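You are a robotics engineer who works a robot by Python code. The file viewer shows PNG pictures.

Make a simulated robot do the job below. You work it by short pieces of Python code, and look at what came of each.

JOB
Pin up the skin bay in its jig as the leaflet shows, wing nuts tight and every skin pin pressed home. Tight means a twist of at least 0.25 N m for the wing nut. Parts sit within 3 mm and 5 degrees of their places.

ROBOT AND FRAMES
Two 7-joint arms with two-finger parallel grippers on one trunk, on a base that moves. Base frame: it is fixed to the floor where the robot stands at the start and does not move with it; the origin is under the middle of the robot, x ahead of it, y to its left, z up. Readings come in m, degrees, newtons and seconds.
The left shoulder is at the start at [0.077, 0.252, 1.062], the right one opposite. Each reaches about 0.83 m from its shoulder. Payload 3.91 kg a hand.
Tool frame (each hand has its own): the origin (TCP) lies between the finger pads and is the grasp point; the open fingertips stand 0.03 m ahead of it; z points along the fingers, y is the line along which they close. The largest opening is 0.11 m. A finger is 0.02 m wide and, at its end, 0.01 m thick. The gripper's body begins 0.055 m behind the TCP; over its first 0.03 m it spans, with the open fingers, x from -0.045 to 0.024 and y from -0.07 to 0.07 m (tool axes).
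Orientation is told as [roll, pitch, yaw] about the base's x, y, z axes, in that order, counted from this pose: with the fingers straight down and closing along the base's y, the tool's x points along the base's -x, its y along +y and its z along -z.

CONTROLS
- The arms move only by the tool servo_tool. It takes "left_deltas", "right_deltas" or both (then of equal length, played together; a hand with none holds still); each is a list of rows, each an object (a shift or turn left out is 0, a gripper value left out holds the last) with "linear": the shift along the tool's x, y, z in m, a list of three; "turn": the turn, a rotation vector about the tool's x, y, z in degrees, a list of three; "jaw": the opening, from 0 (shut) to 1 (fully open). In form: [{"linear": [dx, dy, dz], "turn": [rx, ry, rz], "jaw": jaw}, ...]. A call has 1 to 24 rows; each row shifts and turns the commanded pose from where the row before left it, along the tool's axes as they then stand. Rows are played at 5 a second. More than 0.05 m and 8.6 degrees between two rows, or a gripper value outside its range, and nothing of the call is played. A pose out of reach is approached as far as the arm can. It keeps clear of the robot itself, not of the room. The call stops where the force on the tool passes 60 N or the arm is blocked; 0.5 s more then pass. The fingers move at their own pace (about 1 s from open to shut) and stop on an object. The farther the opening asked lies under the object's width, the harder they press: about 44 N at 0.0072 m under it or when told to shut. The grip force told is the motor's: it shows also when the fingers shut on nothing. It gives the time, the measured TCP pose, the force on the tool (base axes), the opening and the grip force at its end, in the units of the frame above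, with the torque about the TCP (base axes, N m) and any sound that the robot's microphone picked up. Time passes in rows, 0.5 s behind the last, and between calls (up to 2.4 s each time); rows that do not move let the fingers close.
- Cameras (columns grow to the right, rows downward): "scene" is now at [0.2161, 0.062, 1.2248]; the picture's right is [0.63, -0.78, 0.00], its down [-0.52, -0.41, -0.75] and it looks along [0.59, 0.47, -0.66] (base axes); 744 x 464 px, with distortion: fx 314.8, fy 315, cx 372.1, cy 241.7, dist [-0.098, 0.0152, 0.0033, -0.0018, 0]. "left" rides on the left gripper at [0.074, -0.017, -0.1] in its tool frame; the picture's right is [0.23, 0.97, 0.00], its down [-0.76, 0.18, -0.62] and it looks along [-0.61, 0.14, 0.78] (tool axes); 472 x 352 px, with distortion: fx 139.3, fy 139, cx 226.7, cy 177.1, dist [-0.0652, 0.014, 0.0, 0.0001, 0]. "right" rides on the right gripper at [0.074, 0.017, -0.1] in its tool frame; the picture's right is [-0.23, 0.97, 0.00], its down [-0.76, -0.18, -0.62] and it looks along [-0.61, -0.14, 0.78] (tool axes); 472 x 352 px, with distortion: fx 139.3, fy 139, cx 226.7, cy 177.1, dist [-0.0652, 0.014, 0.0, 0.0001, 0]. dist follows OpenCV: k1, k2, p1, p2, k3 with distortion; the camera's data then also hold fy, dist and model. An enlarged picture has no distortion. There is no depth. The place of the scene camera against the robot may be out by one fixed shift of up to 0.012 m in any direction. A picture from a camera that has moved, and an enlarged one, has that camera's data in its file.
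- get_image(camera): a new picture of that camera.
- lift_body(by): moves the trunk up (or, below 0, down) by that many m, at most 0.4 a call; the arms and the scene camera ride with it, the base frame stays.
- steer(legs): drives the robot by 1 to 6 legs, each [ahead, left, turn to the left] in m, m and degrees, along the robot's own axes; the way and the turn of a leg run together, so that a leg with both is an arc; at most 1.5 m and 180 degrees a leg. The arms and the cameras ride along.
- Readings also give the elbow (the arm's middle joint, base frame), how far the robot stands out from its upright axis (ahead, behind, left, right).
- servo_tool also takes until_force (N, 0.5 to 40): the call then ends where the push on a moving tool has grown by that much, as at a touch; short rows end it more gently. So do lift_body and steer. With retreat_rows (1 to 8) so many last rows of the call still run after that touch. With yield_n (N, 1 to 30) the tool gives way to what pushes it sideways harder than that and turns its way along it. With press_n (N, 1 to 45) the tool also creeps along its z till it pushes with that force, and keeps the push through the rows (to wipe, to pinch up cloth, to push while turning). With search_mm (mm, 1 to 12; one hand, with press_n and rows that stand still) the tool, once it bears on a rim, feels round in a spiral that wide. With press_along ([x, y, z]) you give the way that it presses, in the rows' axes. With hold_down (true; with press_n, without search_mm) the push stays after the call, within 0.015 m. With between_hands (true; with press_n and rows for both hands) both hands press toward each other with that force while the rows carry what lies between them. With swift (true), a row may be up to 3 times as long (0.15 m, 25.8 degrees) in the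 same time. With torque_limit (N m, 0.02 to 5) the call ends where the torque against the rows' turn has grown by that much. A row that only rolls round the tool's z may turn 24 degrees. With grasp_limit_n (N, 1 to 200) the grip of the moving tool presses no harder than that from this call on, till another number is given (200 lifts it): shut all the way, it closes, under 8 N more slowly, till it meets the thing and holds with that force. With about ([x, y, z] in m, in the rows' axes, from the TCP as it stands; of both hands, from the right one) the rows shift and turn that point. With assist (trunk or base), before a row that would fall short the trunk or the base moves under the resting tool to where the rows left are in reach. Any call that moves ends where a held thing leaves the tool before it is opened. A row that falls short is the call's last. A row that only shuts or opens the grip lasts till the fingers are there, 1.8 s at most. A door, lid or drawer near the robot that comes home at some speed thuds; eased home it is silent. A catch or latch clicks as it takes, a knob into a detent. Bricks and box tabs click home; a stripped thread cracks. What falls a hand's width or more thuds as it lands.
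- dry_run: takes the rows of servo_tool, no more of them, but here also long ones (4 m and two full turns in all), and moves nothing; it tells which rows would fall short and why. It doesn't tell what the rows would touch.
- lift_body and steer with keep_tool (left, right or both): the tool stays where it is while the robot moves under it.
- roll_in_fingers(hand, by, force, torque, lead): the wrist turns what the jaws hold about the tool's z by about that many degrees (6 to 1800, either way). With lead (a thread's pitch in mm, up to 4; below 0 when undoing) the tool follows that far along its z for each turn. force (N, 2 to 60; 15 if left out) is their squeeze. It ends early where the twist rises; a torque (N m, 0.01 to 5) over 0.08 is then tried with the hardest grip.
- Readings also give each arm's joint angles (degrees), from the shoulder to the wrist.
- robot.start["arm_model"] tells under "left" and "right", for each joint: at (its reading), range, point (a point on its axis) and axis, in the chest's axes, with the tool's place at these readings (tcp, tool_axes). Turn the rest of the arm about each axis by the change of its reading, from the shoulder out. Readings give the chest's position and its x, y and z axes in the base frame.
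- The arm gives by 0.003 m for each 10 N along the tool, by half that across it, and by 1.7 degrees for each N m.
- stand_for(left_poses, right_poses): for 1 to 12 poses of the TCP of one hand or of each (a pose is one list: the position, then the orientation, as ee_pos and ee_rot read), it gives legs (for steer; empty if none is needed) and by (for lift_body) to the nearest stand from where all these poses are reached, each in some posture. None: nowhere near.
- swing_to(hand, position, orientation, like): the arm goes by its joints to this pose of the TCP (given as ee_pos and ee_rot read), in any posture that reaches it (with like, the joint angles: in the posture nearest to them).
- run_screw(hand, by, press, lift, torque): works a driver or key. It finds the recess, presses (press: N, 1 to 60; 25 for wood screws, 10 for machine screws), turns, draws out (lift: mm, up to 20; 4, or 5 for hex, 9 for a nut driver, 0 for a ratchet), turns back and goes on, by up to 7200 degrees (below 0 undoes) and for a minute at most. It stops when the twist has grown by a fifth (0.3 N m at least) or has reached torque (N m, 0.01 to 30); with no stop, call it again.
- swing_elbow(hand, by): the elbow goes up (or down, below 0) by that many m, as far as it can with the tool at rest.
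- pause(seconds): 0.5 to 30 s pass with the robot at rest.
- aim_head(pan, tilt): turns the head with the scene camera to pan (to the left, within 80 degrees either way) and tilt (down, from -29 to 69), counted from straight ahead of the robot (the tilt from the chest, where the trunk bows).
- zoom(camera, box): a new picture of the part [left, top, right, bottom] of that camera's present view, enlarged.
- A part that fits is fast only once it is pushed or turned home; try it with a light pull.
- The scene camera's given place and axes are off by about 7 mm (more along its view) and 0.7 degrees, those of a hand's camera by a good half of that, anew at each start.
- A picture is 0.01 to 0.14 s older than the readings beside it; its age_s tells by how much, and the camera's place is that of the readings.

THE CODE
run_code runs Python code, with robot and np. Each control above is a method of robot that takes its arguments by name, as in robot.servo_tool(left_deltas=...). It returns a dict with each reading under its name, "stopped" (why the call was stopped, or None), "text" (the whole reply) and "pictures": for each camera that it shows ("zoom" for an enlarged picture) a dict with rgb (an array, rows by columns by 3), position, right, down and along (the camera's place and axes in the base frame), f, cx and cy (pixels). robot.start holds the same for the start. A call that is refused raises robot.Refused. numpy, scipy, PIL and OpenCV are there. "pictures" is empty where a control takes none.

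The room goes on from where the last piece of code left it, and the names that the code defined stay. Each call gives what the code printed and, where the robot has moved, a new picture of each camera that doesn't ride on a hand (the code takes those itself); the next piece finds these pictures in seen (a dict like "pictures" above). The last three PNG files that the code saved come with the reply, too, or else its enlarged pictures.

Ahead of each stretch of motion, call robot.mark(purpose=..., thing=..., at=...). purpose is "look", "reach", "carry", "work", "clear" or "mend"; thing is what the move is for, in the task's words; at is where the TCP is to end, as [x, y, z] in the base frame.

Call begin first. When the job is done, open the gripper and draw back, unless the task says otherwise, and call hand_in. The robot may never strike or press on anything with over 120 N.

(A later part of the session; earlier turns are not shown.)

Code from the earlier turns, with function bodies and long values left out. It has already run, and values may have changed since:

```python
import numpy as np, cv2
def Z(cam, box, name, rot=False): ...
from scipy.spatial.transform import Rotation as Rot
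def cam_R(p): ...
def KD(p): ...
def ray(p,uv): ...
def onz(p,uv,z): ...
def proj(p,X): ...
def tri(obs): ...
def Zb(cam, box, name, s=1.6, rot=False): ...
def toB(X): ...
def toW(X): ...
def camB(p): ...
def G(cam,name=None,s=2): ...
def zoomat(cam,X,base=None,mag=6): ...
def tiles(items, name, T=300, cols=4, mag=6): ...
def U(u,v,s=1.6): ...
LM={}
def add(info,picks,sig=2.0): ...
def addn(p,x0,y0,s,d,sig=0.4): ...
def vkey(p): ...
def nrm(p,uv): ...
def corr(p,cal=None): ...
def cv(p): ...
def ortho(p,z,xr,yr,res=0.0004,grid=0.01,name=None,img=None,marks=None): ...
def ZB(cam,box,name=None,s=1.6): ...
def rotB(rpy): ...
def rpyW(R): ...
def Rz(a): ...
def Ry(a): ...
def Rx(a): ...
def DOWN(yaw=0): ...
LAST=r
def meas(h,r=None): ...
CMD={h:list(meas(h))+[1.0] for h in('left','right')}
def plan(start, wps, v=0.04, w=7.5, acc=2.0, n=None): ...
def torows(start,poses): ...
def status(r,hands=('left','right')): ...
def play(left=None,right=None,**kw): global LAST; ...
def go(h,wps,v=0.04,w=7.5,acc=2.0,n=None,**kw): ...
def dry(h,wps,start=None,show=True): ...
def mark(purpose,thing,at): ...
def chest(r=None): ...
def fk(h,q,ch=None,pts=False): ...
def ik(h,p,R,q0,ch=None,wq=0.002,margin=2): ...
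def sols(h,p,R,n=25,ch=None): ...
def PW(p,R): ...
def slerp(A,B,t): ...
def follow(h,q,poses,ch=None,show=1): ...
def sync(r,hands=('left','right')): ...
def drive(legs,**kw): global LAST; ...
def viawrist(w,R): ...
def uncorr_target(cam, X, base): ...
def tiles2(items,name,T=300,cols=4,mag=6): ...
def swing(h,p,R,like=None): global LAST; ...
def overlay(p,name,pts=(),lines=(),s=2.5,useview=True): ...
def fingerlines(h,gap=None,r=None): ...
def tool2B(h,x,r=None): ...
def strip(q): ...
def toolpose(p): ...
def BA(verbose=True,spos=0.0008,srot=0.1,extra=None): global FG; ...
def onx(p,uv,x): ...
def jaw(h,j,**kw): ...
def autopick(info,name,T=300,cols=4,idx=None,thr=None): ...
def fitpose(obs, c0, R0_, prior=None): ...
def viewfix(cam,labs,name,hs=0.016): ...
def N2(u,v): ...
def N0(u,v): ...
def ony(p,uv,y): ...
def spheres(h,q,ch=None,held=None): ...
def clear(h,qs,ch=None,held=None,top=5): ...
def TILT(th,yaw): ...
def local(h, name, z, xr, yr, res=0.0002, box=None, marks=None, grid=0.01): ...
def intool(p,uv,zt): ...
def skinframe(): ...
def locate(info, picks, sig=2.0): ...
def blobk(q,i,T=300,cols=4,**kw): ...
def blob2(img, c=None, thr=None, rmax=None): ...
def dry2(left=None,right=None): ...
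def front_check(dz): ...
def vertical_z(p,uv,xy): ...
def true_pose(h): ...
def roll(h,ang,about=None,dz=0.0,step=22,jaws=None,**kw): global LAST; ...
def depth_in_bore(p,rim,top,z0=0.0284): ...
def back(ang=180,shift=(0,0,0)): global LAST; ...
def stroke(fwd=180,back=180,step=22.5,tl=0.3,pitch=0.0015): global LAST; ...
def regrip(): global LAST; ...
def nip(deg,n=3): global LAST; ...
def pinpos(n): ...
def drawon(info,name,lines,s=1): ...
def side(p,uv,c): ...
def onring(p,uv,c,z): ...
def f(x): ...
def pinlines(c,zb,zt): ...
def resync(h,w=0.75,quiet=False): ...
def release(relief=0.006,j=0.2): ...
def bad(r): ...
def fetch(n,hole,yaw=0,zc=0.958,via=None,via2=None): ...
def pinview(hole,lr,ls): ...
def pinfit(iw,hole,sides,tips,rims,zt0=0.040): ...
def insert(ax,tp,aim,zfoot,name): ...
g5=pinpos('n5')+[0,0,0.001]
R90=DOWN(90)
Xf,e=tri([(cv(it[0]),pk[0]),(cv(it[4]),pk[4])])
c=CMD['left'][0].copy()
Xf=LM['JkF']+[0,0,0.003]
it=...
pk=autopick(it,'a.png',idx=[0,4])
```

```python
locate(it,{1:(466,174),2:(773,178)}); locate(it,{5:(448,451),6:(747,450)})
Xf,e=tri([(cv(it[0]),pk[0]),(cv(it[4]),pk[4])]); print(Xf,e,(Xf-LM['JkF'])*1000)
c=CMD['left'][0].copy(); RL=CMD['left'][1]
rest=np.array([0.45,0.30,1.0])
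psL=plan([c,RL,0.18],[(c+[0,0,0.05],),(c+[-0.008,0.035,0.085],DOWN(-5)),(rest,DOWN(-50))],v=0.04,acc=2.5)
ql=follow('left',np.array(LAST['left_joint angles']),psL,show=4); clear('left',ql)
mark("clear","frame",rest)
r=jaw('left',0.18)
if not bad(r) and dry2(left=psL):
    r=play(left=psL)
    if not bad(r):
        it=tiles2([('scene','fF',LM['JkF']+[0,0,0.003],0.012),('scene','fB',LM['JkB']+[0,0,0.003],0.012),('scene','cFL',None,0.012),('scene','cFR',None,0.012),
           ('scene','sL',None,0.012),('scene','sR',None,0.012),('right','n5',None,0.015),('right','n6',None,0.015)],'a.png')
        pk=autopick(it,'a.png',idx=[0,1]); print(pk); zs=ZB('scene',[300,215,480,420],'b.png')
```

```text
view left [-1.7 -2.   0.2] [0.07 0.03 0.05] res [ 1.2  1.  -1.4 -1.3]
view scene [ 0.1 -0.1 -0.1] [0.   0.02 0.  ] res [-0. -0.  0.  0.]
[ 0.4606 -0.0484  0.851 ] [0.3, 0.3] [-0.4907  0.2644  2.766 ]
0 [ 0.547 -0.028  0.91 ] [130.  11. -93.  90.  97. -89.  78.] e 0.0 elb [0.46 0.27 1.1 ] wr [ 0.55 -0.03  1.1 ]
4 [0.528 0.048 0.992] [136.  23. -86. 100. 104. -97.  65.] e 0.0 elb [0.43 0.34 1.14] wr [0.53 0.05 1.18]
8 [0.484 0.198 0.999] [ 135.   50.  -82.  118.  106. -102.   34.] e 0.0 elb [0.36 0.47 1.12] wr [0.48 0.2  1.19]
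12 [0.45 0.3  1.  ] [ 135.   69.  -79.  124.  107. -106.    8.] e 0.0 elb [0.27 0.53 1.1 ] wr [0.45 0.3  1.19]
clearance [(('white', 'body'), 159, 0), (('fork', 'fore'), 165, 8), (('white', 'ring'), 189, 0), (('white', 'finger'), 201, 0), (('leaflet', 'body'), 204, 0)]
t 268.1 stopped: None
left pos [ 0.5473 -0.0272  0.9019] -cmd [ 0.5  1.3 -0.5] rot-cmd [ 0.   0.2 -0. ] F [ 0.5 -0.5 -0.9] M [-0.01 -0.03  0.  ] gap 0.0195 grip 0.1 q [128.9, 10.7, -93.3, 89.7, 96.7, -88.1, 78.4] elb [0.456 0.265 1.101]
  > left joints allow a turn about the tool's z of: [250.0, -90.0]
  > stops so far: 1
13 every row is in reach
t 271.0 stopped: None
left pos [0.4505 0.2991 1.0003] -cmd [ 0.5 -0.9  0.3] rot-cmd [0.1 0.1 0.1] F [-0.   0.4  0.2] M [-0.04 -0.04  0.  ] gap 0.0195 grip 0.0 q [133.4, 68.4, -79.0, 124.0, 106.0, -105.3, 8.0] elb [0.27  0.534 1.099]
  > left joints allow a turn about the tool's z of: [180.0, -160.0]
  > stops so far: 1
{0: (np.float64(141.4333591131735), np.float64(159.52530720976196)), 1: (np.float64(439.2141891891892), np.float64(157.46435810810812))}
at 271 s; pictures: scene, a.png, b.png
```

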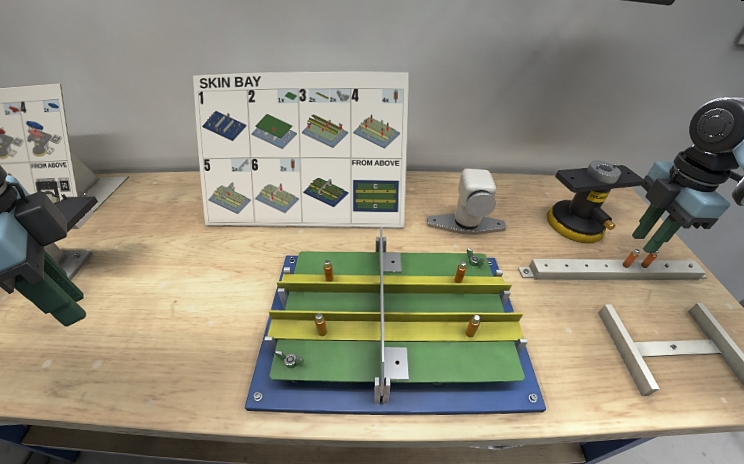

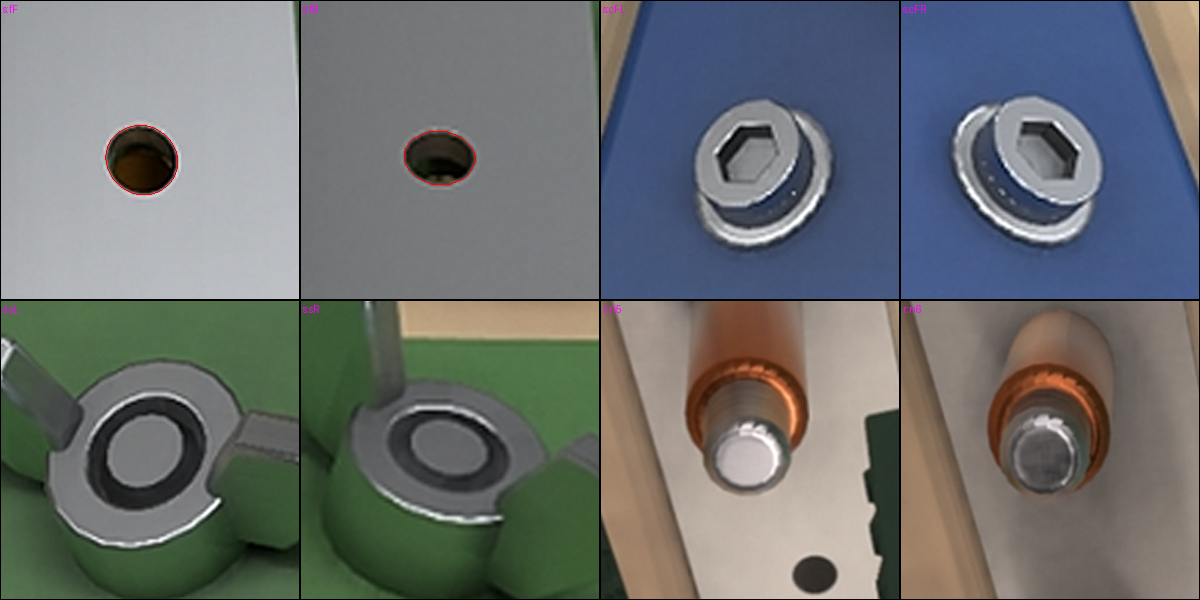

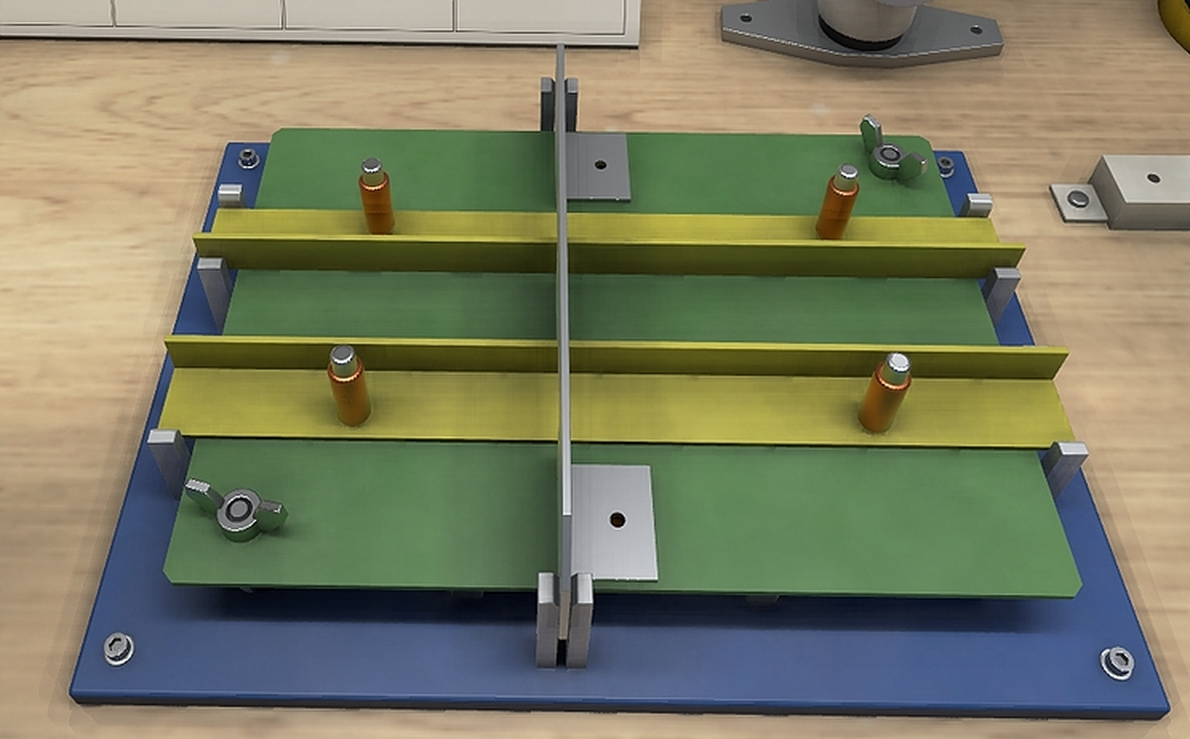

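```python
locate(it,{2:(747,152),3:(1047,150),4:(146,451),5:(449,448)})
LM['hF']=onz(cv(it[0]),pk[0],0.8510); LM['hB']=onz(cv(it[1]),pk[1],0.8510)
print((LM['hF']-LM['JkF'])*1000,(LM['hB']-LM['JkB'])*1000)
locate(it,{6:(747,455),7:(1044,453)})
tp,tR=true_pose('right'); print('tool-cmd',(tp-CMD['right'][0])*1000,np.degrees(Rot.from_matrix(tR@R90.T).as_rotvec()))
CMD['right'][0]=(tp+CMD['right'][0])/2
def carry_pin(g,hole,zc=0.975):
    hv=hole+[0,0,0.070]; mid=(g+hv)/2; mid[2]=zc+0.004
    wp=[(g+[0,0,0.03],),(np.r_[g[:2]+(hv-g)[:2]*0.07,zc-0.022],),(mid,),(np.r_[hv[:2]+(g-hv)[:2]*0.10,zc-0.012],),(hv,)]
    return plan([g,R90,0.0],wp,v=0.038,acc=3)
hole=LM['hF']; ps=carry_pin(g5,hole)
qs=follow('right',np.array(LAST['right_joint angles']),ps+[(hole+[0,0,0.038],R90)],show=3); clear('right',qs)
for p,_,_ in ps: print(p.round(3),'tip z',round(p[2]-0.061,3),'d gRF',round(np.linalg.norm((p-LM['gRF'])[:2]),3))
```

```text
view scene [ 0.2 -0.3  0.3] [-0.05  0.    0.01] res [-0.2 -0.4  0.5  0.1  0.3  0.1 -0.6  0.2]
[-0.6171  0.4862  2.748 ] [-0.737   0.6361  2.7709]
view right [ 0.4 -0.5  0.4] [ 0.02 -0.    0.03] res [-0.6 -0.3  0.7  0.2]
tool-cmd [-0.5341 -0.6075 -0.352 ] [-0.0419 -0.019   0.2107]
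0 [ 0.653 -0.488  0.869] [116.  54. -81.  66.  85. -93. -78.] e 0.0 elb [ 0.35 -0.52  1.05] wr [ 0.65 -0.49  1.06]
3 [ 0.642 -0.463  0.95 ] [ 124.   54.  -79.   72.   87. -102.  -73.] e 0.0 elb [ 0.35 -0.52  1.08] wr [ 0.64 -0.46  1.14]
6 [ 0.598 -0.362  0.974] [ 125.   54.  -77.   92.   92. -105.  -52.] e 0.0 elb [ 0.35 -0.52  1.08] wr [ 0.6  -0.36  1.16]
9 [ 0.552 -0.258  0.979] [ 126.   48.  -77.  105.   97. -105.  -31.] e 0.0 elb [ 0.37 -0.5   1.09] wr [ 0.55 -0.26  1.17]
12 [ 0.507 -0.154  0.973] [ 126.   36.  -77.  112.   99. -103.  -12.] e 0.0 elb [ 0.41 -0.44  1.09] wr [ 0.51 -0.15  1.16]
15 [ 0.467 -0.063  0.94 ] [124.  22. -81. 113.  96. -98.   2.] e 0.0 elb [ 0.45 -0.37  1.08] wr [ 0.47 -0.06  1.13]
18 [ 0.461 -0.048  0.889] [120.  20. -85. 114.  90. -95.   4.] e 0.0 elb [ 0.45 -0.36  1.06] wr [ 0.46 -0.05  1.08]
clearance [(('polplate', 'body'), 40, 0), (('polring', 'body'), 50, 0), (('polring', 'ring'), 61, 0), (('polplate', 'ring'), 63, 0), (('polplate', 'finger'), 75, 0)]
[ 0.653 -0.488  0.869] tip z 0.808 d gRF 0.372
[ 0.653 -0.488  0.888] tip z 0.827 d gRF 0.372
[ 0.651 -0.483  0.919] tip z 0.858 d gRF 0.366
[ 0.642 -0.463  0.95 ] tip z 0.889 d gRF 0.344
[ 0.628 -0.43   0.962] tip z 0.901 d gRF 0.309
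[ 0.613 -0.396  0.969] tip z 0.908 d gRF 0.271
[ 0.598 -0.362  0.974] tip z 0.913 d gRF 0.234
[ 0.583 -0.327  0.977] tip z 0.916 d gRF 0.196
[ 0.567 -0.292  0.979] tip z 0.918 d gRF 0.158
[ 0.552 -0.258  0.979] tip z 0.918 d gRF 0.12
[ 0.537 -0.223  0.978] tip z 0.917 d gRF 0.082
[ 0.522 -0.188  0.976] tip z 0.915 d gRF 0.044
[ 0.507 -0.154  0.973] tip z 0.912 d gRF 0.007
[ 0.492 -0.119  0.968] tip z 0.907 d gRF 0.031
[ 0.477 -0.085  0.96 ] tip z 0.899 d gRF 0.068
[ 0.467 -0.063  0.94 ] tip z 0.879 d gRF 0.092
[ 0.462 -0.052  0.926] tip z 0.865 d gRF 0.104
[ 0.461 -0.048  0.921] tip z 0.86 d gRF 0.109
at 271 s; pictures: none, as the robot has not moved
```

```python
def grip_and_carry(g,hole):
    global ZT
    r=go('right',[(g+[0,0,0.022],),(g,)],v=0.012)
    if bad(r) or np.linalg.norm(r['right_ft_force'])>3: return None
    r=jaw('right',0.0)
    if abs(r['right_finger_gap']-0.0117)>0.001: return None
    ZT=(toolpose(G('right'))[0],meas('right',r)[0]); print('grasp at',ZT)
    ps=carry_pin(g,hole)
    if not dry2(right=ps): return None
    mark("carry","skin pin",hole+[0,0,0.041]); r=play(right=ps)
    return None if bad(r) else r
mark("reach","skin pin 5",g5)
r=grip_and_carry(g5,hole)
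if r is not None:
    iw,it,pk=pinview(hole,['hF','hB','cFR','sL'],['hF','hB','cFR','sL']); G('right','c.png')
```

```text
t 272.7 stopped: None
right pos [ 0.6551 -0.488   0.8643] -cmd [1.6 0.4 1.3] rot-cmd [-0.1 -0.1  0.2] F [-0.6 -0.1 -0.2] M [0.01 0.01 0.02] gap 0.0235 grip 0.0 q [115.1, 54.0, -80.0, 65.9, 84.4, -92.3, -78.6] elb [ 0.348 -0.52   1.045]
  > right joints allow a turn about the tool's z of: [250.0, -90.0]
  > stops so far: 1
t 273.2 stopped: None
right pos [ 0.6549 -0.4882  0.8643] -cmd [1.5 0.3 1.3] rot-cmd [-0.1 -0.1  0.2] F [-0.4  0.1 -0.2] M [-0.    0.04  0.03] gap 0.0114 grip 43.7 q [115.1, 54.0, -80.0, 65.9, 84.4, -92.3, -78.6] elb [ 0.348 -0.52   1.045]
  > right joints allow a turn about the tool's z of: [250.0, -90.0]
  > stops so far: 1
grasp at (array([ 0.6541, -0.4887,  0.8629]), array([ 0.6549, -0.4882,  0.8643]))
18 every row is in reach
t 277.3 stopped: None
right pos [ 0.4612 -0.0486  0.9204] -cmd [ 0.7 -0.4 -0.6] rot-cmd [ 0.  -0.1  0.2] F [ 0.2  0.5 -0.4] M [-0.01 -0.01 -0.02] gap 0.0114 grip 43.8 q [126.4, 20.1, -84.9, 113.2, 95.8, -94.5, 3.5] elb [ 0.452 -0.353  1.083]
  > right joints allow a turn about the tool's z of: [170.0, -170.0]
  > stops so far: 1
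{1: array([443.6, 141.2]), 4: array([147.2, 451.2]), 6: array([725.7, 469.2])}
at 277 s; pictures: scene, b.png, a.png, c.png
```

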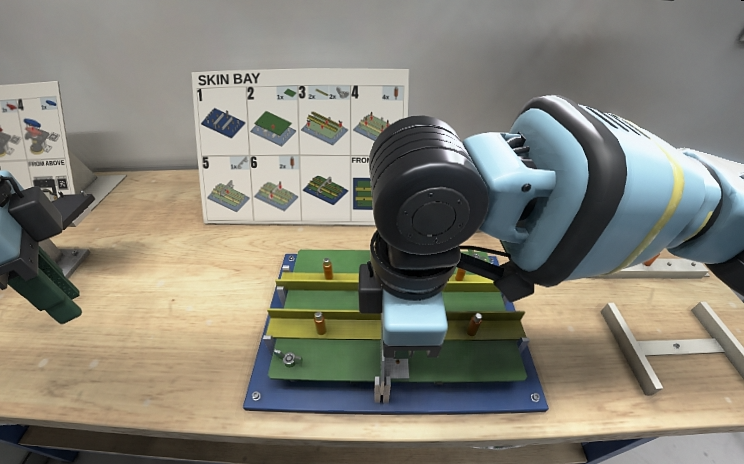

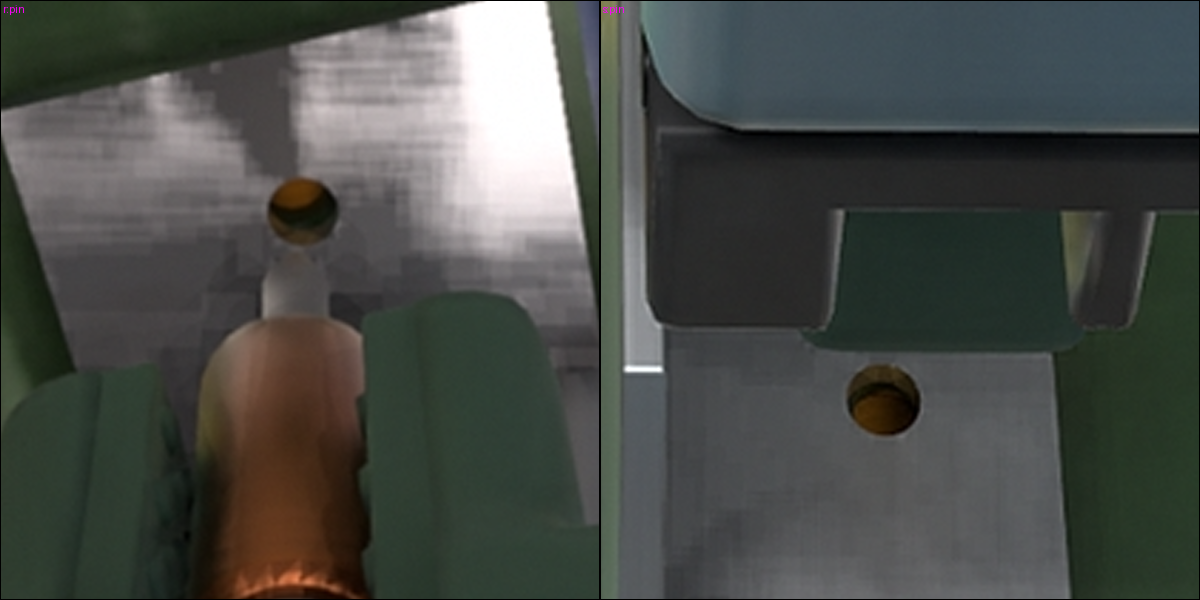

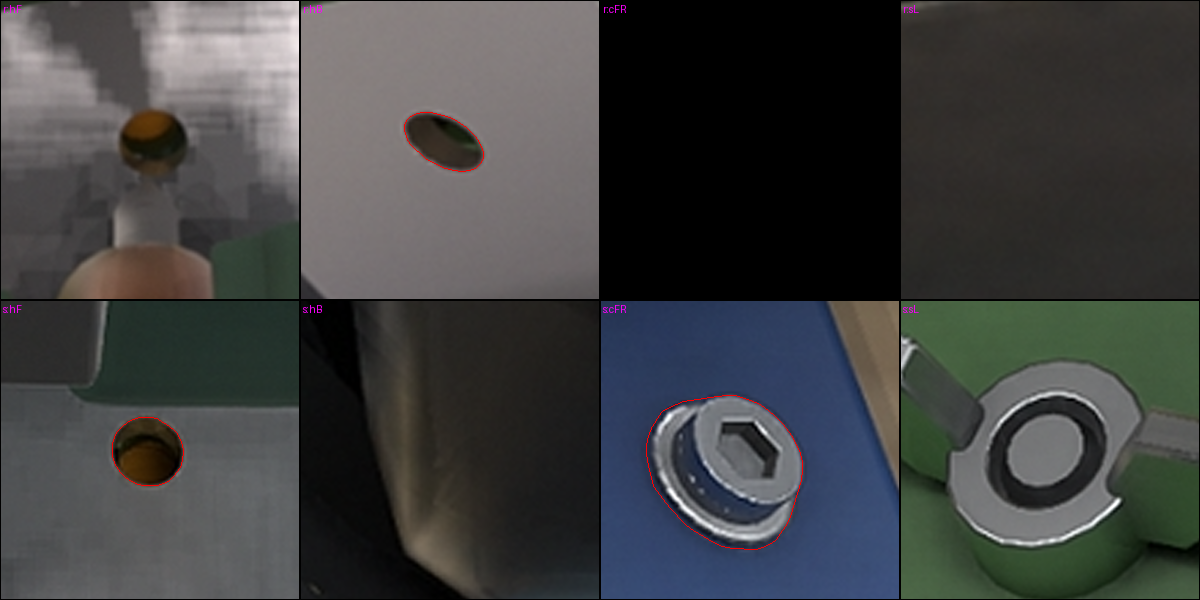

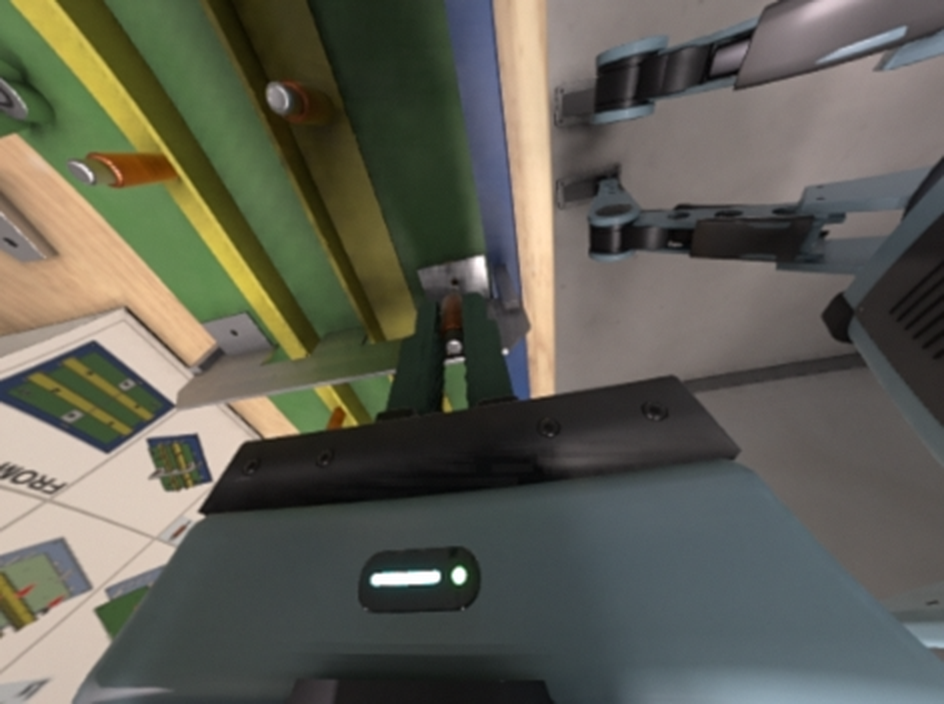

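```python
for k in ['LF','RF','LB','RB']: LM['p'+k]=np.r_[LM['Jk'+k][:2],0.8927]
it2=tiles2([('right','hF',None,0.012),('right','hB',None,0.012),('right','pRF',None,0.012),('right','pRB',None,0.012),
            ('scene','pRF',None,0.012),('scene','pLF',None,0.012),('scene','pLB',None,0.012),('scene','hF',None,0.012)],'a.png')
```

```text
at 277 s; pictures: a.png
```

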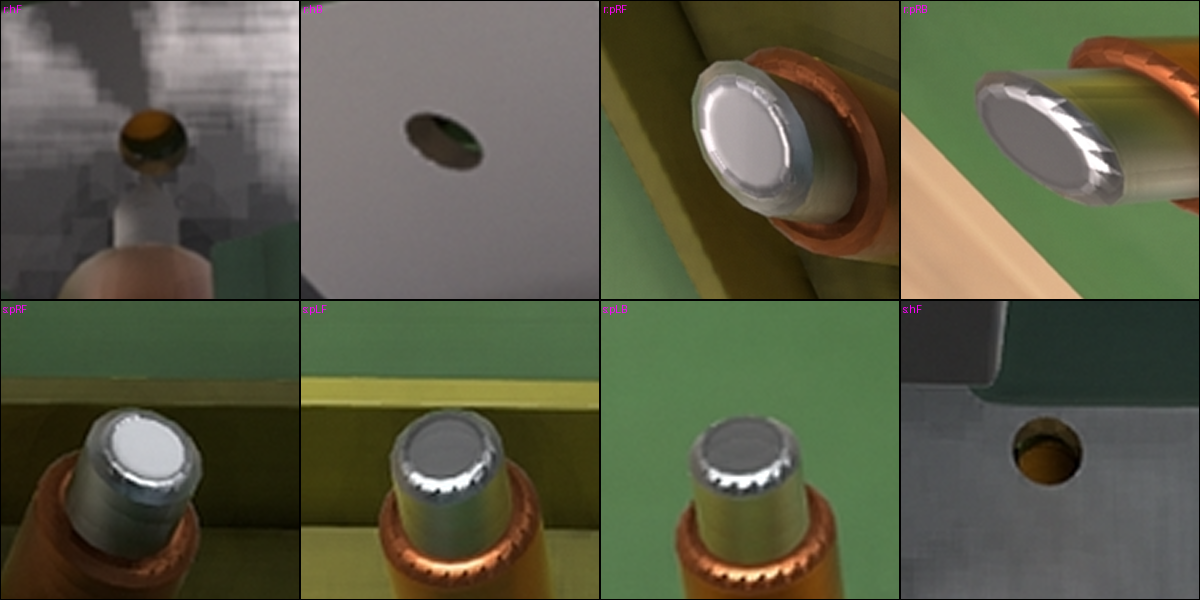

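```python
locate(it,{4:pk[4],6:(748,450),7:(1045,451)})
for i,uv in {4:(148,448),5:(446,446),6:(745,445)}.items():
    lab=it2[i]['lab']; X=vertical_z(cv(it2[i]),uv,LM[lab]); print(lab,((X-LM[lab])*1000).round(1))
LM['pRF'][2]=LM['pRB'][2]=0.8930
locate(it2,{0:(153,142),1:(443.6,141.2),2:(744,133),3:(1037,143)},sig=3)
print(vkey(it2[0])==vkey(iw[0]))
ax,tp,s=pinfit(iw,hole,[(0,(262,300)),(0,(330,300))],[(0,(297,249))],[(0,(296,316))],0.0402)
```

```text
view scene [0.1 0.1 0.3] [0.   0.03 0.01] res [-0.2 -0.3  0.   0.1  0.2  0.1]
pRF [0.  0.  0.3]
pLF [ 0.  -0.1  0.6]
pLB [ 0.  -0.   0.6]
view right [-0.1  0.4  0.6] [-0.04 -0.01  0.01] res [-0.4 -0.2  0.7  0.6  0.   0.9 -0.3 -1.3]
True
axis-hole [ 0.39 -0.19 30.1 ] res [ 1.2  1.1  0.9 -1.  -0.6] sd [0.13 0.46 0.96] in tool [-0.8 -0.1 39.6] tool-cmd [ 0.2 -1.  -0.3]
at 277 s; pictures: b.png
```

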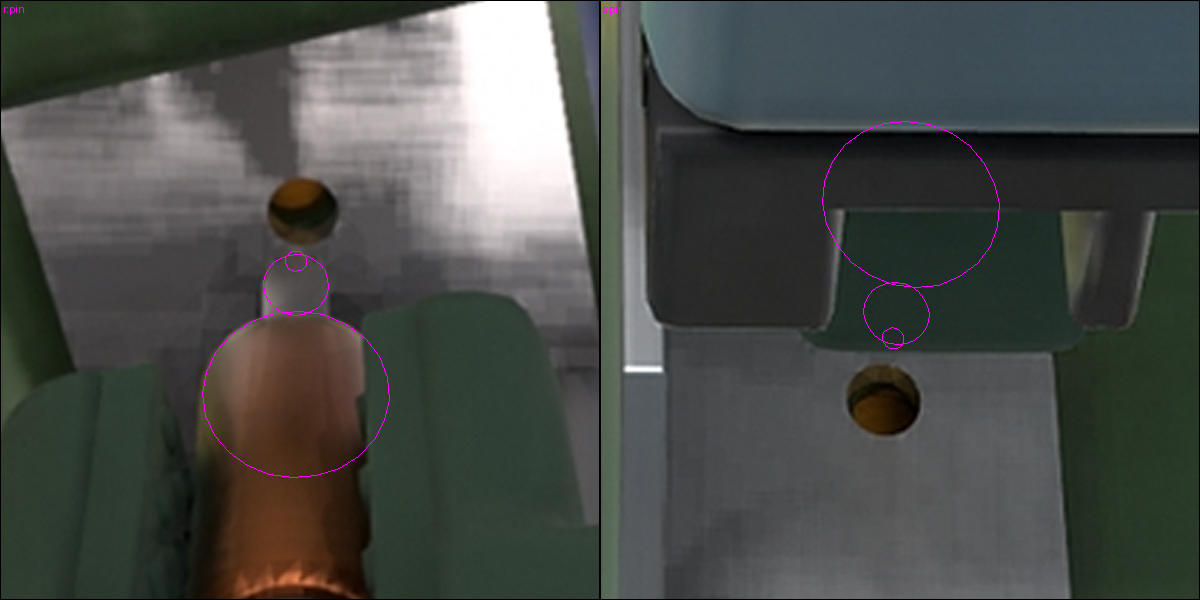

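```python
r=insert(ax,tp,0.6*LM['JkF']+0.4*hole,hole[2],"skin pin 5")
```

```text
t 279.0 stopped: None
right pos [ 0.4615 -0.0473  0.9011] -cmd [0.8 1.9 1.5] rot-cmd [ 0.  -0.1  0.2] F [ 0.4 -0.1  2.5] M [-0.01  0.05 -0.03] gap 0.0114 grip 43.2 q [124.4, 20.2, -86.4, 113.7, 93.3, -93.2, 3.5] elb [ 0.451 -0.355  1.072]
  > right joints allow a turn about the tool's z of: [170.0, -170.0]
  > stops so far: 1
t 280.4 stopped: None
right pos [ 0.4606 -0.0478  0.8929] -cmd [-0.2  1.5  7.3] rot-cmd [-0.3 -0.4  0. ] F [ 2.  -3.4 15.9] M [-0.16 -0.07 -0.03] gap 0.0114 grip 43.3 q [123.5, 20.1, -87.1, 113.8, 91.9, -92.8, 3.9] elb [ 0.453 -0.358  1.069]
  > right joints allow a turn about the tool's z of: [170.0, -170.0]
  > heard: snap
  > stops so far: 1
at 280 s; pictures: scene
```

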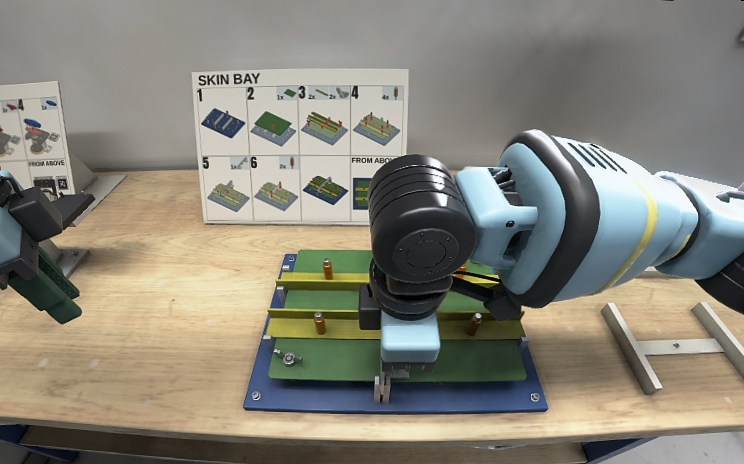

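```python
mark("clear","skin pin 5",CMD['right'][0]+[0,0,0.006]); r=release()
if not bad(r):
    g6=pinpos('n6')+[0,0,0.001]; p0=CMD['right'][0].copy(); mid=(p0+g6)/2; mid[2]=0.962
    wp=[(np.r_[p0[:2],0.93],),(np.r_[p0[:2]+(g6-p0)[:2]*0.10,0.953],),(mid,R90,0.22),(g6+[-0.008,0.022,0.068],R90,0.22),(g6+[0,0,0.042],)]
    ps=plan(CMD['right'],wp,v=0.04,acc=2.5)
    qs=follow('right',np.array(LAST['right_joint angles']),ps+[(g6,R90)],show=0); clear('right',qs)
    if dry2(right=ps):
        mark("reach","skin pin 6",g6); r=play(right=ps)
        if not bad(r):
            LM['pF']=np.r_[LM['JkF'][:2],0.893]
            it=tiles2([('scene','pF',None,0.012),('scene','hB',None,0.012),('scene','cFL',None,0.012),('scene','cFR',None,0.012),
               ('scene','sL',None,0.012),('scene','sR',None,0.012),('scene','pRB',None,0.012),('right','n6',None,0.015)],'a.png')
            pk=autopick(it,'a.png',idx=[1]); print(pk)
```

```text
t 281.1 stopped: None
right pos [ 0.4605 -0.0493  0.8928] -cmd [-0.2 -0.   1.2] rot-cmd [-0.3  0.1  0.3] F [0.3 0.6 0.4] M [ 0.05 -0.02 -0.01] gap 0.0225 grip 0.1 q [123.5, 20.1, -87.0, 113.7, 92.4, -93.0, 3.8] elb [ 0.45  -0.355  1.063]
  > right joints allow a turn about the tool's z of: [170.0, -170.0]
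  > stops so far: 1
clearance [(('polplate', 'body'), 40, 17), (('polring', 'body'), 50, 17), (('polplate', 'ring'), 60, 17), (('polring', 'ring'), 64, 17), (('polplate', 'finger'), 75, 17)]
17 every row is in reach
t 284.9 stopped: None
right pos [ 0.653  -0.5283  0.9035] -cmd [-0.2  0.  -1.5] rot-cmd [0.2 0.3 0.2] F [ 0.3 -0.3 -0.6] M [ 0.   -0.01 -0.03] gap 0.0236 grip 0.0 q [120.4, 54.3, -80.5, 59.1, 85.0, -96.7, -85.7] elb [ 0.347 -0.523  1.059]
  > right joints allow a turn about the tool's z of: [250.0, -80.0]
  > stops so far: 1
{1: (np.float64(446.5023159774541), np.float64(144.65215692840002))}
at 285 s; pictures: scene, a.png
```

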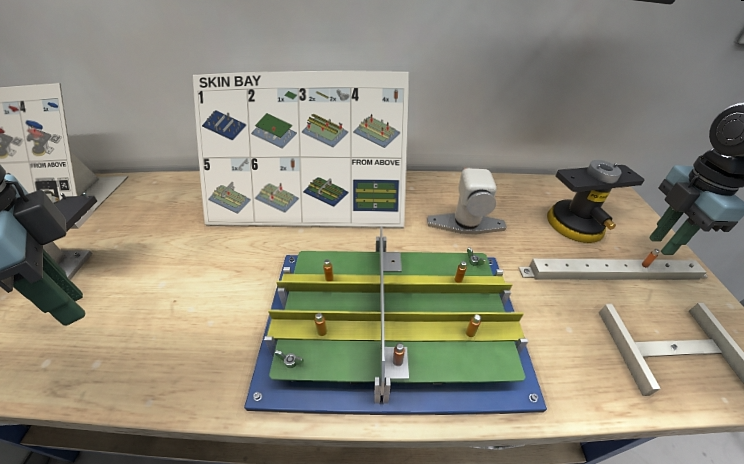

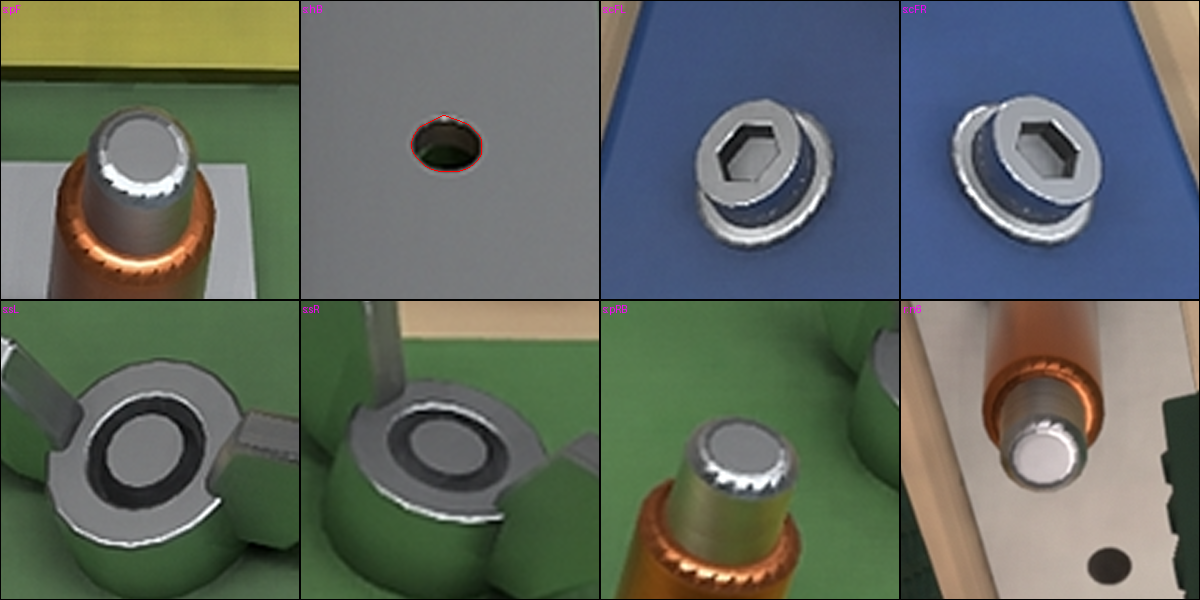

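```python
locate(it,{2:(748,152),3:(1047,150),4:(145,451),5:(448,448)})
LM['hB']=onz(cv(it[1]),(447,145.5),0.8510); print('hB',(LM['hB']-LM['JkB'])*1000)
for i,uv in {0:(142,146),6:(745,447)}.items():
    lab=it[i]['lab']; X=vertical_z(cv(it[i]),uv,LM[lab]); print(lab,X.round(4),((X-LM[lab])*1000).round(1))
locate(it,{7:(1043,457)}); tp,tR=true_pose('right'); print('tool-cmd',(tp-CMD['right'][0])*1000)
CMD['right'][0]=0.75*tp+0.25*CMD['right'][0]
hole=LM['hB']; ps=carry_pin(g6,hole)
qs=follow('right',np.array(LAST['right_joint angles']),ps+[(hole+[0,0,0.036],R90)],show=6); clear('right',qs)
```

```text
view scene [ 0.4 -0.3  0.2] [-0.04 -0.01  0.02] res [-0.6 -0.3  0.3 -0.1  0.7  0.1 -0.4  0.2]
hB [-0.3429  0.5845  2.7709]
pF [ 0.4612 -0.0483  0.8937] [0.1 0.4 0.7]
pRB [ 0.593  -0.1489  0.8932] [0.1 0.2 0.2]
view right [ 0.6 -0.6 -0.1] [0.02 0.02 0.  ] res [ 0.1 -0.1]
tool-cmd [-0.3972  0.8711 -1.5546]
0 [ 0.653 -0.528  0.869] [117.  55. -81.  59.  85. -92. -85.] e 0.0 elb [ 0.34 -0.52  1.05] wr [ 0.65 -0.53  1.06]
6 [ 0.647 -0.39   0.974] [ 126.   49.  -78.   76.   89. -105.  -63.] e 0.0 elb [ 0.37 -0.5   1.09] wr [ 0.65 -0.39  1.16]
12 [ 0.638 -0.163  0.973] [ 126.   26.  -79.   80.   91. -103.  -36.] e 0.0 elb [ 0.44 -0.39  1.09] wr [ 0.64 -0.16  1.16]
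18 [ 0.633 -0.048  0.887] [119.  11. -83.  73.  86. -95. -29.] e 0.0 elb [ 0.46 -0.3   1.05] wr [ 0.63 -0.05  1.08]
clearance [(('polplate', 'body'), 40, 0), (('polring', 'body'), 50, 0), (('white', 'finger'), 61, 10), (('polplate', 'ring'), 63, 0), (('polring', 'ring'), 66, 0)]
at 285 s; pictures: none, as the robot has not moved
```

```python
r=grip_and_carry(g6,hole)
if r is not None:
    LM['pF']=np.array([0.4612,-0.0484,0.8935])
    iw,it,pk=pinview(hole,['hB','pF','pRB','sR'],['hB','pF','cFR','sL'])
```

```text
t 286.4 stopped: None
right pos [ 0.6547 -0.5287  0.8657] -cmd [ 1.5 -0.3  2.7] rot-cmd [0.1 0.2 0.2] F [ 0.8 -0.5  0.2] M [-0.03 -0.   -0.01] gap 0.0236 grip 0.1 q [116.0, 54.4, -80.2, 59.2, 84.5, -92.5, -85.7] elb [ 0.344 -0.523  1.047]
  > right joints allow a turn about the tool's z of: [250.0, -80.0]
  > stops so far: 1
t 287.0 stopped: None
right pos [ 0.6547 -0.5287  0.8656] -cmd [ 1.5 -0.3  2.6] rot-cmd [0.1 0.2 0.2] F [-0.4 -0.  -0.5] M [ 0.   -0.01 -0.02] gap 0.0115 grip 44.4 q [116.0, 54.4, -80.2, 59.2, 84.5, -92.5, -85.7] elb [ 0.344 -0.523  1.047]
  > right joints allow a turn about the tool's z of: [250.0, -80.0]
  > stops so far: 1
grasp at (array([ 0.6539, -0.5285,  0.8641]), array([ 0.6547, -0.5287,  0.8656]))
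18 every row is in reach
t 291.1 stopped: None
right pos [ 0.6325 -0.0455  0.9219] -cmd [-0.4  3.   0.9] rot-cmd [0.2 0.2 0.2] F [-0.3 -0.1  0.1] M [0.01 0.01 0.01] gap 0.0115 grip 44.1 q [122.3, 10.2, -81.0, 71.5, 87.5, -98.6, -29.0] elb [ 0.462 -0.298  1.066]
  > right joints allow a turn about the tool's z of: [200.0, -140.0]
  > stops so far: 1
{4: array([145.4, 449.3]), 6: array([724.4, 469.7])}
at 291 s; pictures: scene, b.png, a.png
```

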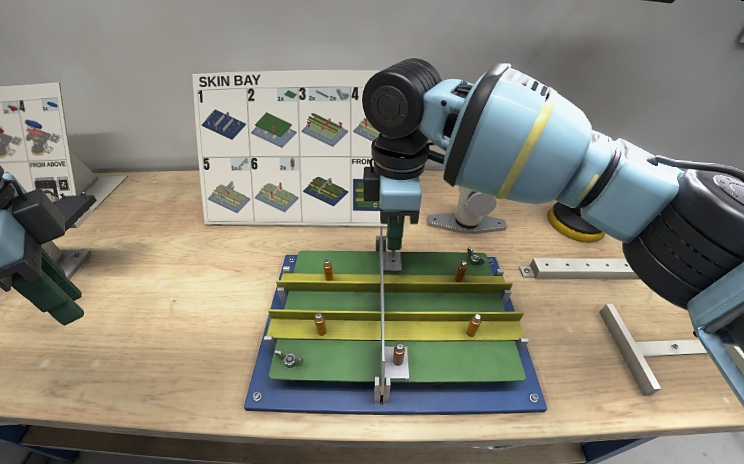

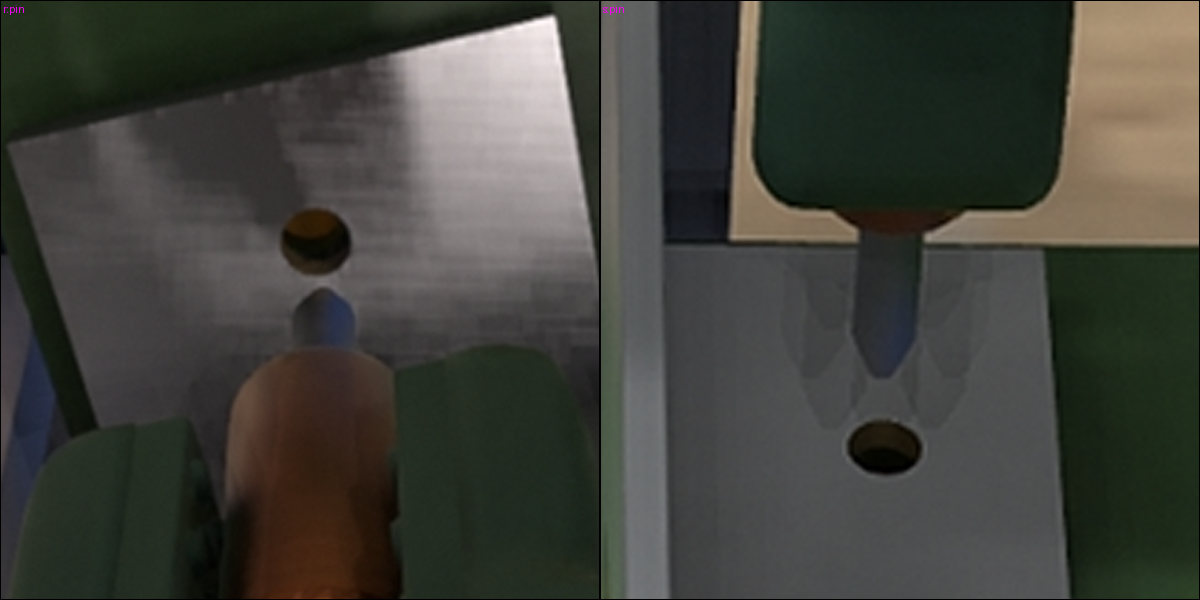

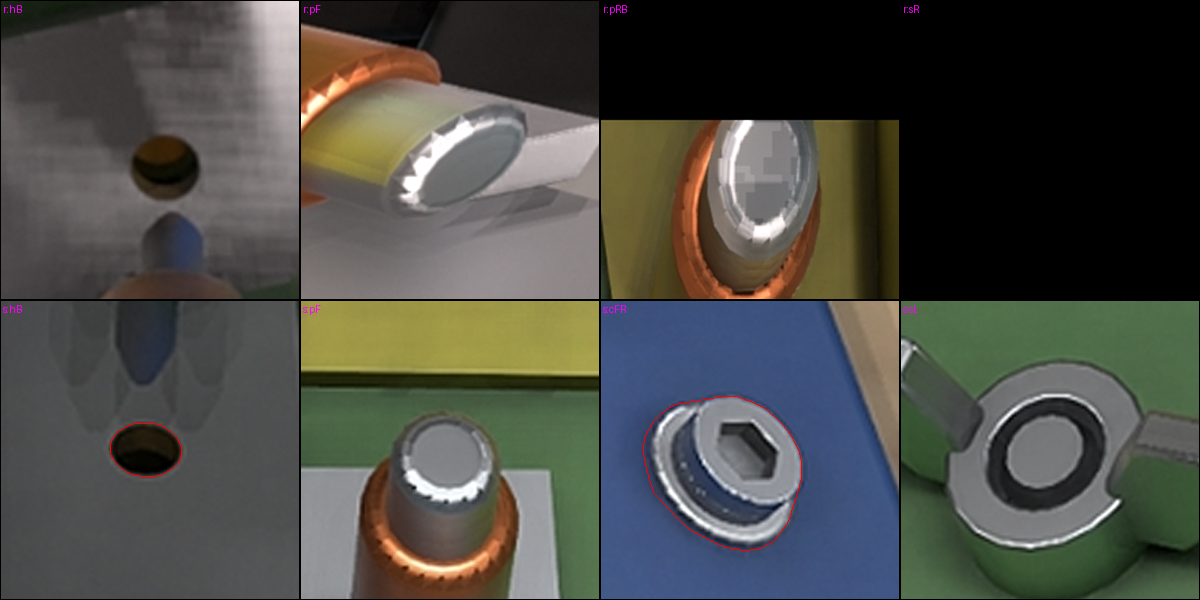

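```python
locate(it,{4:pk[4],5:(445,451),6:(747,450),7:(1045,451)})
locate(it,{0:(165,167),1:(466,161),2:(766,166)},sig=3)
ax,tp,s=pinfit(iw,hole,[(0,(292,330)),(0,(357,330)),(1,(855,290)),(1,(920,290))],[(0,(324,287)),(1,(881,378))],[(0,(322,348)),(1,(895,235))],0.041)
```

```text
view scene [ 0.4 -0.1  0.2] [-0.01  0.    0.02] res [-0.1  0.1  0.3 -0.2 -0.1  0.1 -0.1  0. ]
view right [-1.2 -1.  -0. ] [ 0.06 -0.04  0.04] res [ 0.3 -0.6 -0.   0.5 -0.6 -0.2]
axis-hole [-0.42  0.74 29.77] res [ 0.8 -0.3 -1.1  1.4 -1.7 -0.3 -2.3  2.3  0.2] sd [0.07 0.06 0.12] in tool [ 0.2  0.1 41.2] tool-cmd [-0.2  1.   0.9]
at 291 s; pictures: b.png
```

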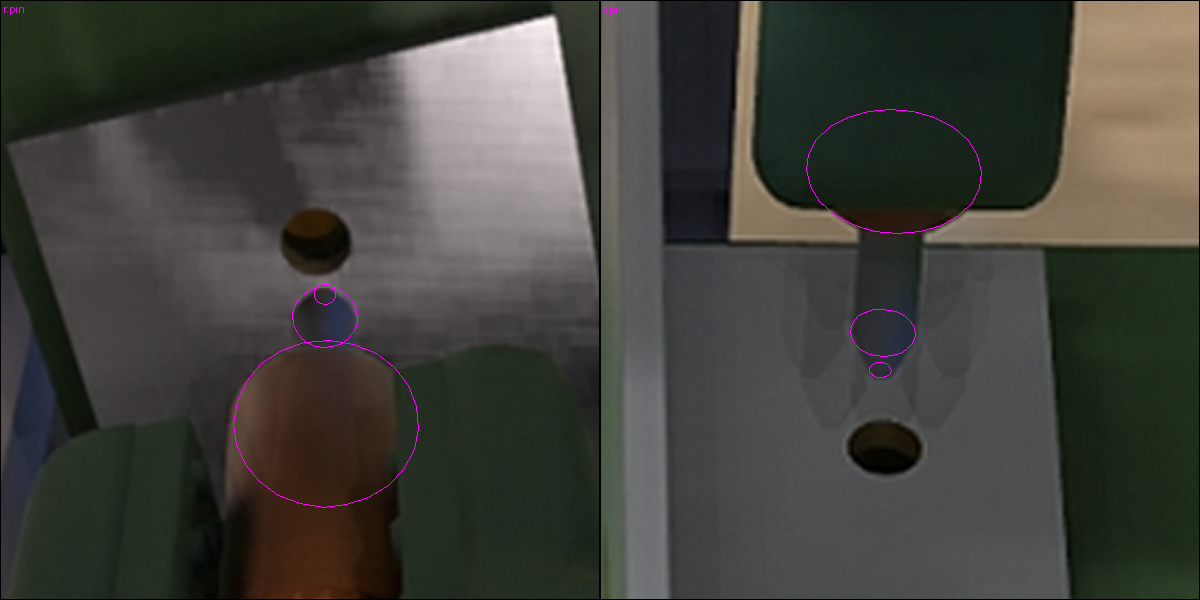

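```python
r=insert(ax,tp,0.6*LM['JkB']+0.4*hole,hole[2],"skin pin 6")
```

```text
t 292.8 stopped: None
right pos [ 0.6337 -0.0481  0.9039] -cmd [0.3 0.6 2.7] rot-cmd [0.2 0.2 0.2] F [-0.1 -0.6  2.3] M [0.03 0.01 0.02] gap 0.0115 grip 43.4 q [120.5, 10.6, -81.6, 71.9, 86.1, -97.2, -29.1] elb [ 0.461 -0.303  1.062]
  > right joints allow a turn about the tool's z of: [200.0, -140.0]
  > stops so far: 1
t 294.3 stopped: None
right pos [ 0.633  -0.048   0.8931] -cmd [-0.4  0.6  5.9] rot-cmd [0.1 0.  0.2] F [ 0.1 -0.7 12.3] M [-0.04 -0.04 -0.03] gap 0.0115 grip 43.8 q [119.6, 10.7, -81.9, 72.1, 85.2, -96.4, -29.1] elb [ 0.461 -0.302  1.052]
  > right joints allow a turn about the tool's z of: [200.0, -140.0]
  > heard: snap
  > stops so far: 1
at 294 s; pictures: scene
```

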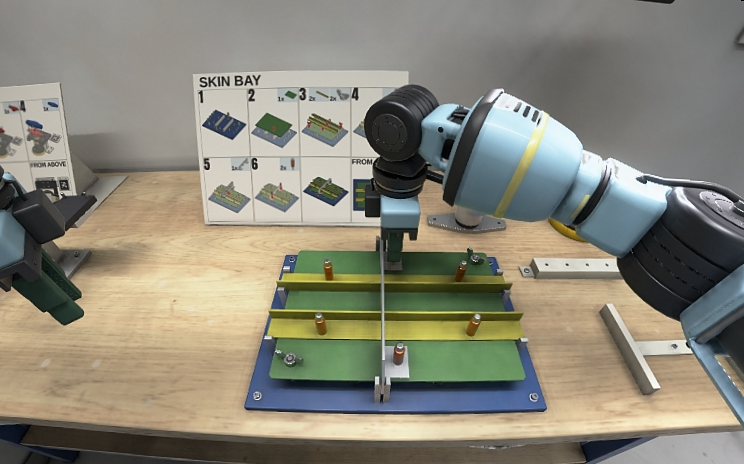

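```python
restR=np.array([0.48,-0.38,1.0])
mark("clear","skin pin 6",restR); r=release()
if not bad(r):
    p0=CMD['right'][0].copy()
    ps=plan(CMD['right'],[(np.r_[p0[:2],0.935],),(p0*[1,1,0]+[-0.015,-0.04,0.972],DOWN(86),0.25),(restR,DOWN(55),0.5)],v=0.04,acc=2.5)
    qs=follow('right',np.array(LAST['right_joint angles']),ps,show=0); clear('right',qs)
    if dry2(right=ps):
        r=play(right=ps)
        zs=ZB('scene',[235,215,560,420],'b.png')
        LM['pB']=np.r_[LM['JkB'][:2],0.893]
        it=tiles2([('scene',k,None,0.012) for k in ['pLF','pRF','pLB','pRB','pF','pB','sL','sR','cFL','cFR','cBL','cBR']],'a.png')
```

```text
t 295.1 stopped: None
right pos [ 0.6332 -0.0494  0.8918] -cmd [-0.2 -0.8 -1.4] rot-cmd [0.1 0.  0.2] F [ 0.4  0.  -0.7] M [ 0.01  0.01 -0.01] gap 0.0224 grip 0.1 q [119.8, 11.0, -82.8, 72.5, 85.8, -95.7, -28.9] elb [ 0.458 -0.304  1.056]
  > right joints allow a turn about the tool's z of: [200.0, -140.0]
  > stops so far: 1
clearance [(('white', 'finger'), 103, 4), (('white', 'body'), 104, 0), (('white', 'cam'), 106, 0), (('leaflet2', 'body'), 113, 0), (('leaflet', 'body'), 117, 0)]
14 every row is in reach
t 298.1 stopped: None
right pos [ 0.4809 -0.3802  1.0017] -cmd [ 0.9 -0.2  1.7] rot-cmd [-0.   0.1  0.2] F [-0.3  0.1  0.3] M [-0.03 -0.01 -0.01] gap 0.0544 grip 0.0 q [126.6, 70.8, -73.0, 116.3, 101.4, -108.4, -7.4] elb [ 0.266 -0.573  1.088]
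  > right joints allow a turn about the tool's z of: [180.0, -160.0]
  > stops so far: 1
at 298 s; pictures: scene, b.png, a.png
```

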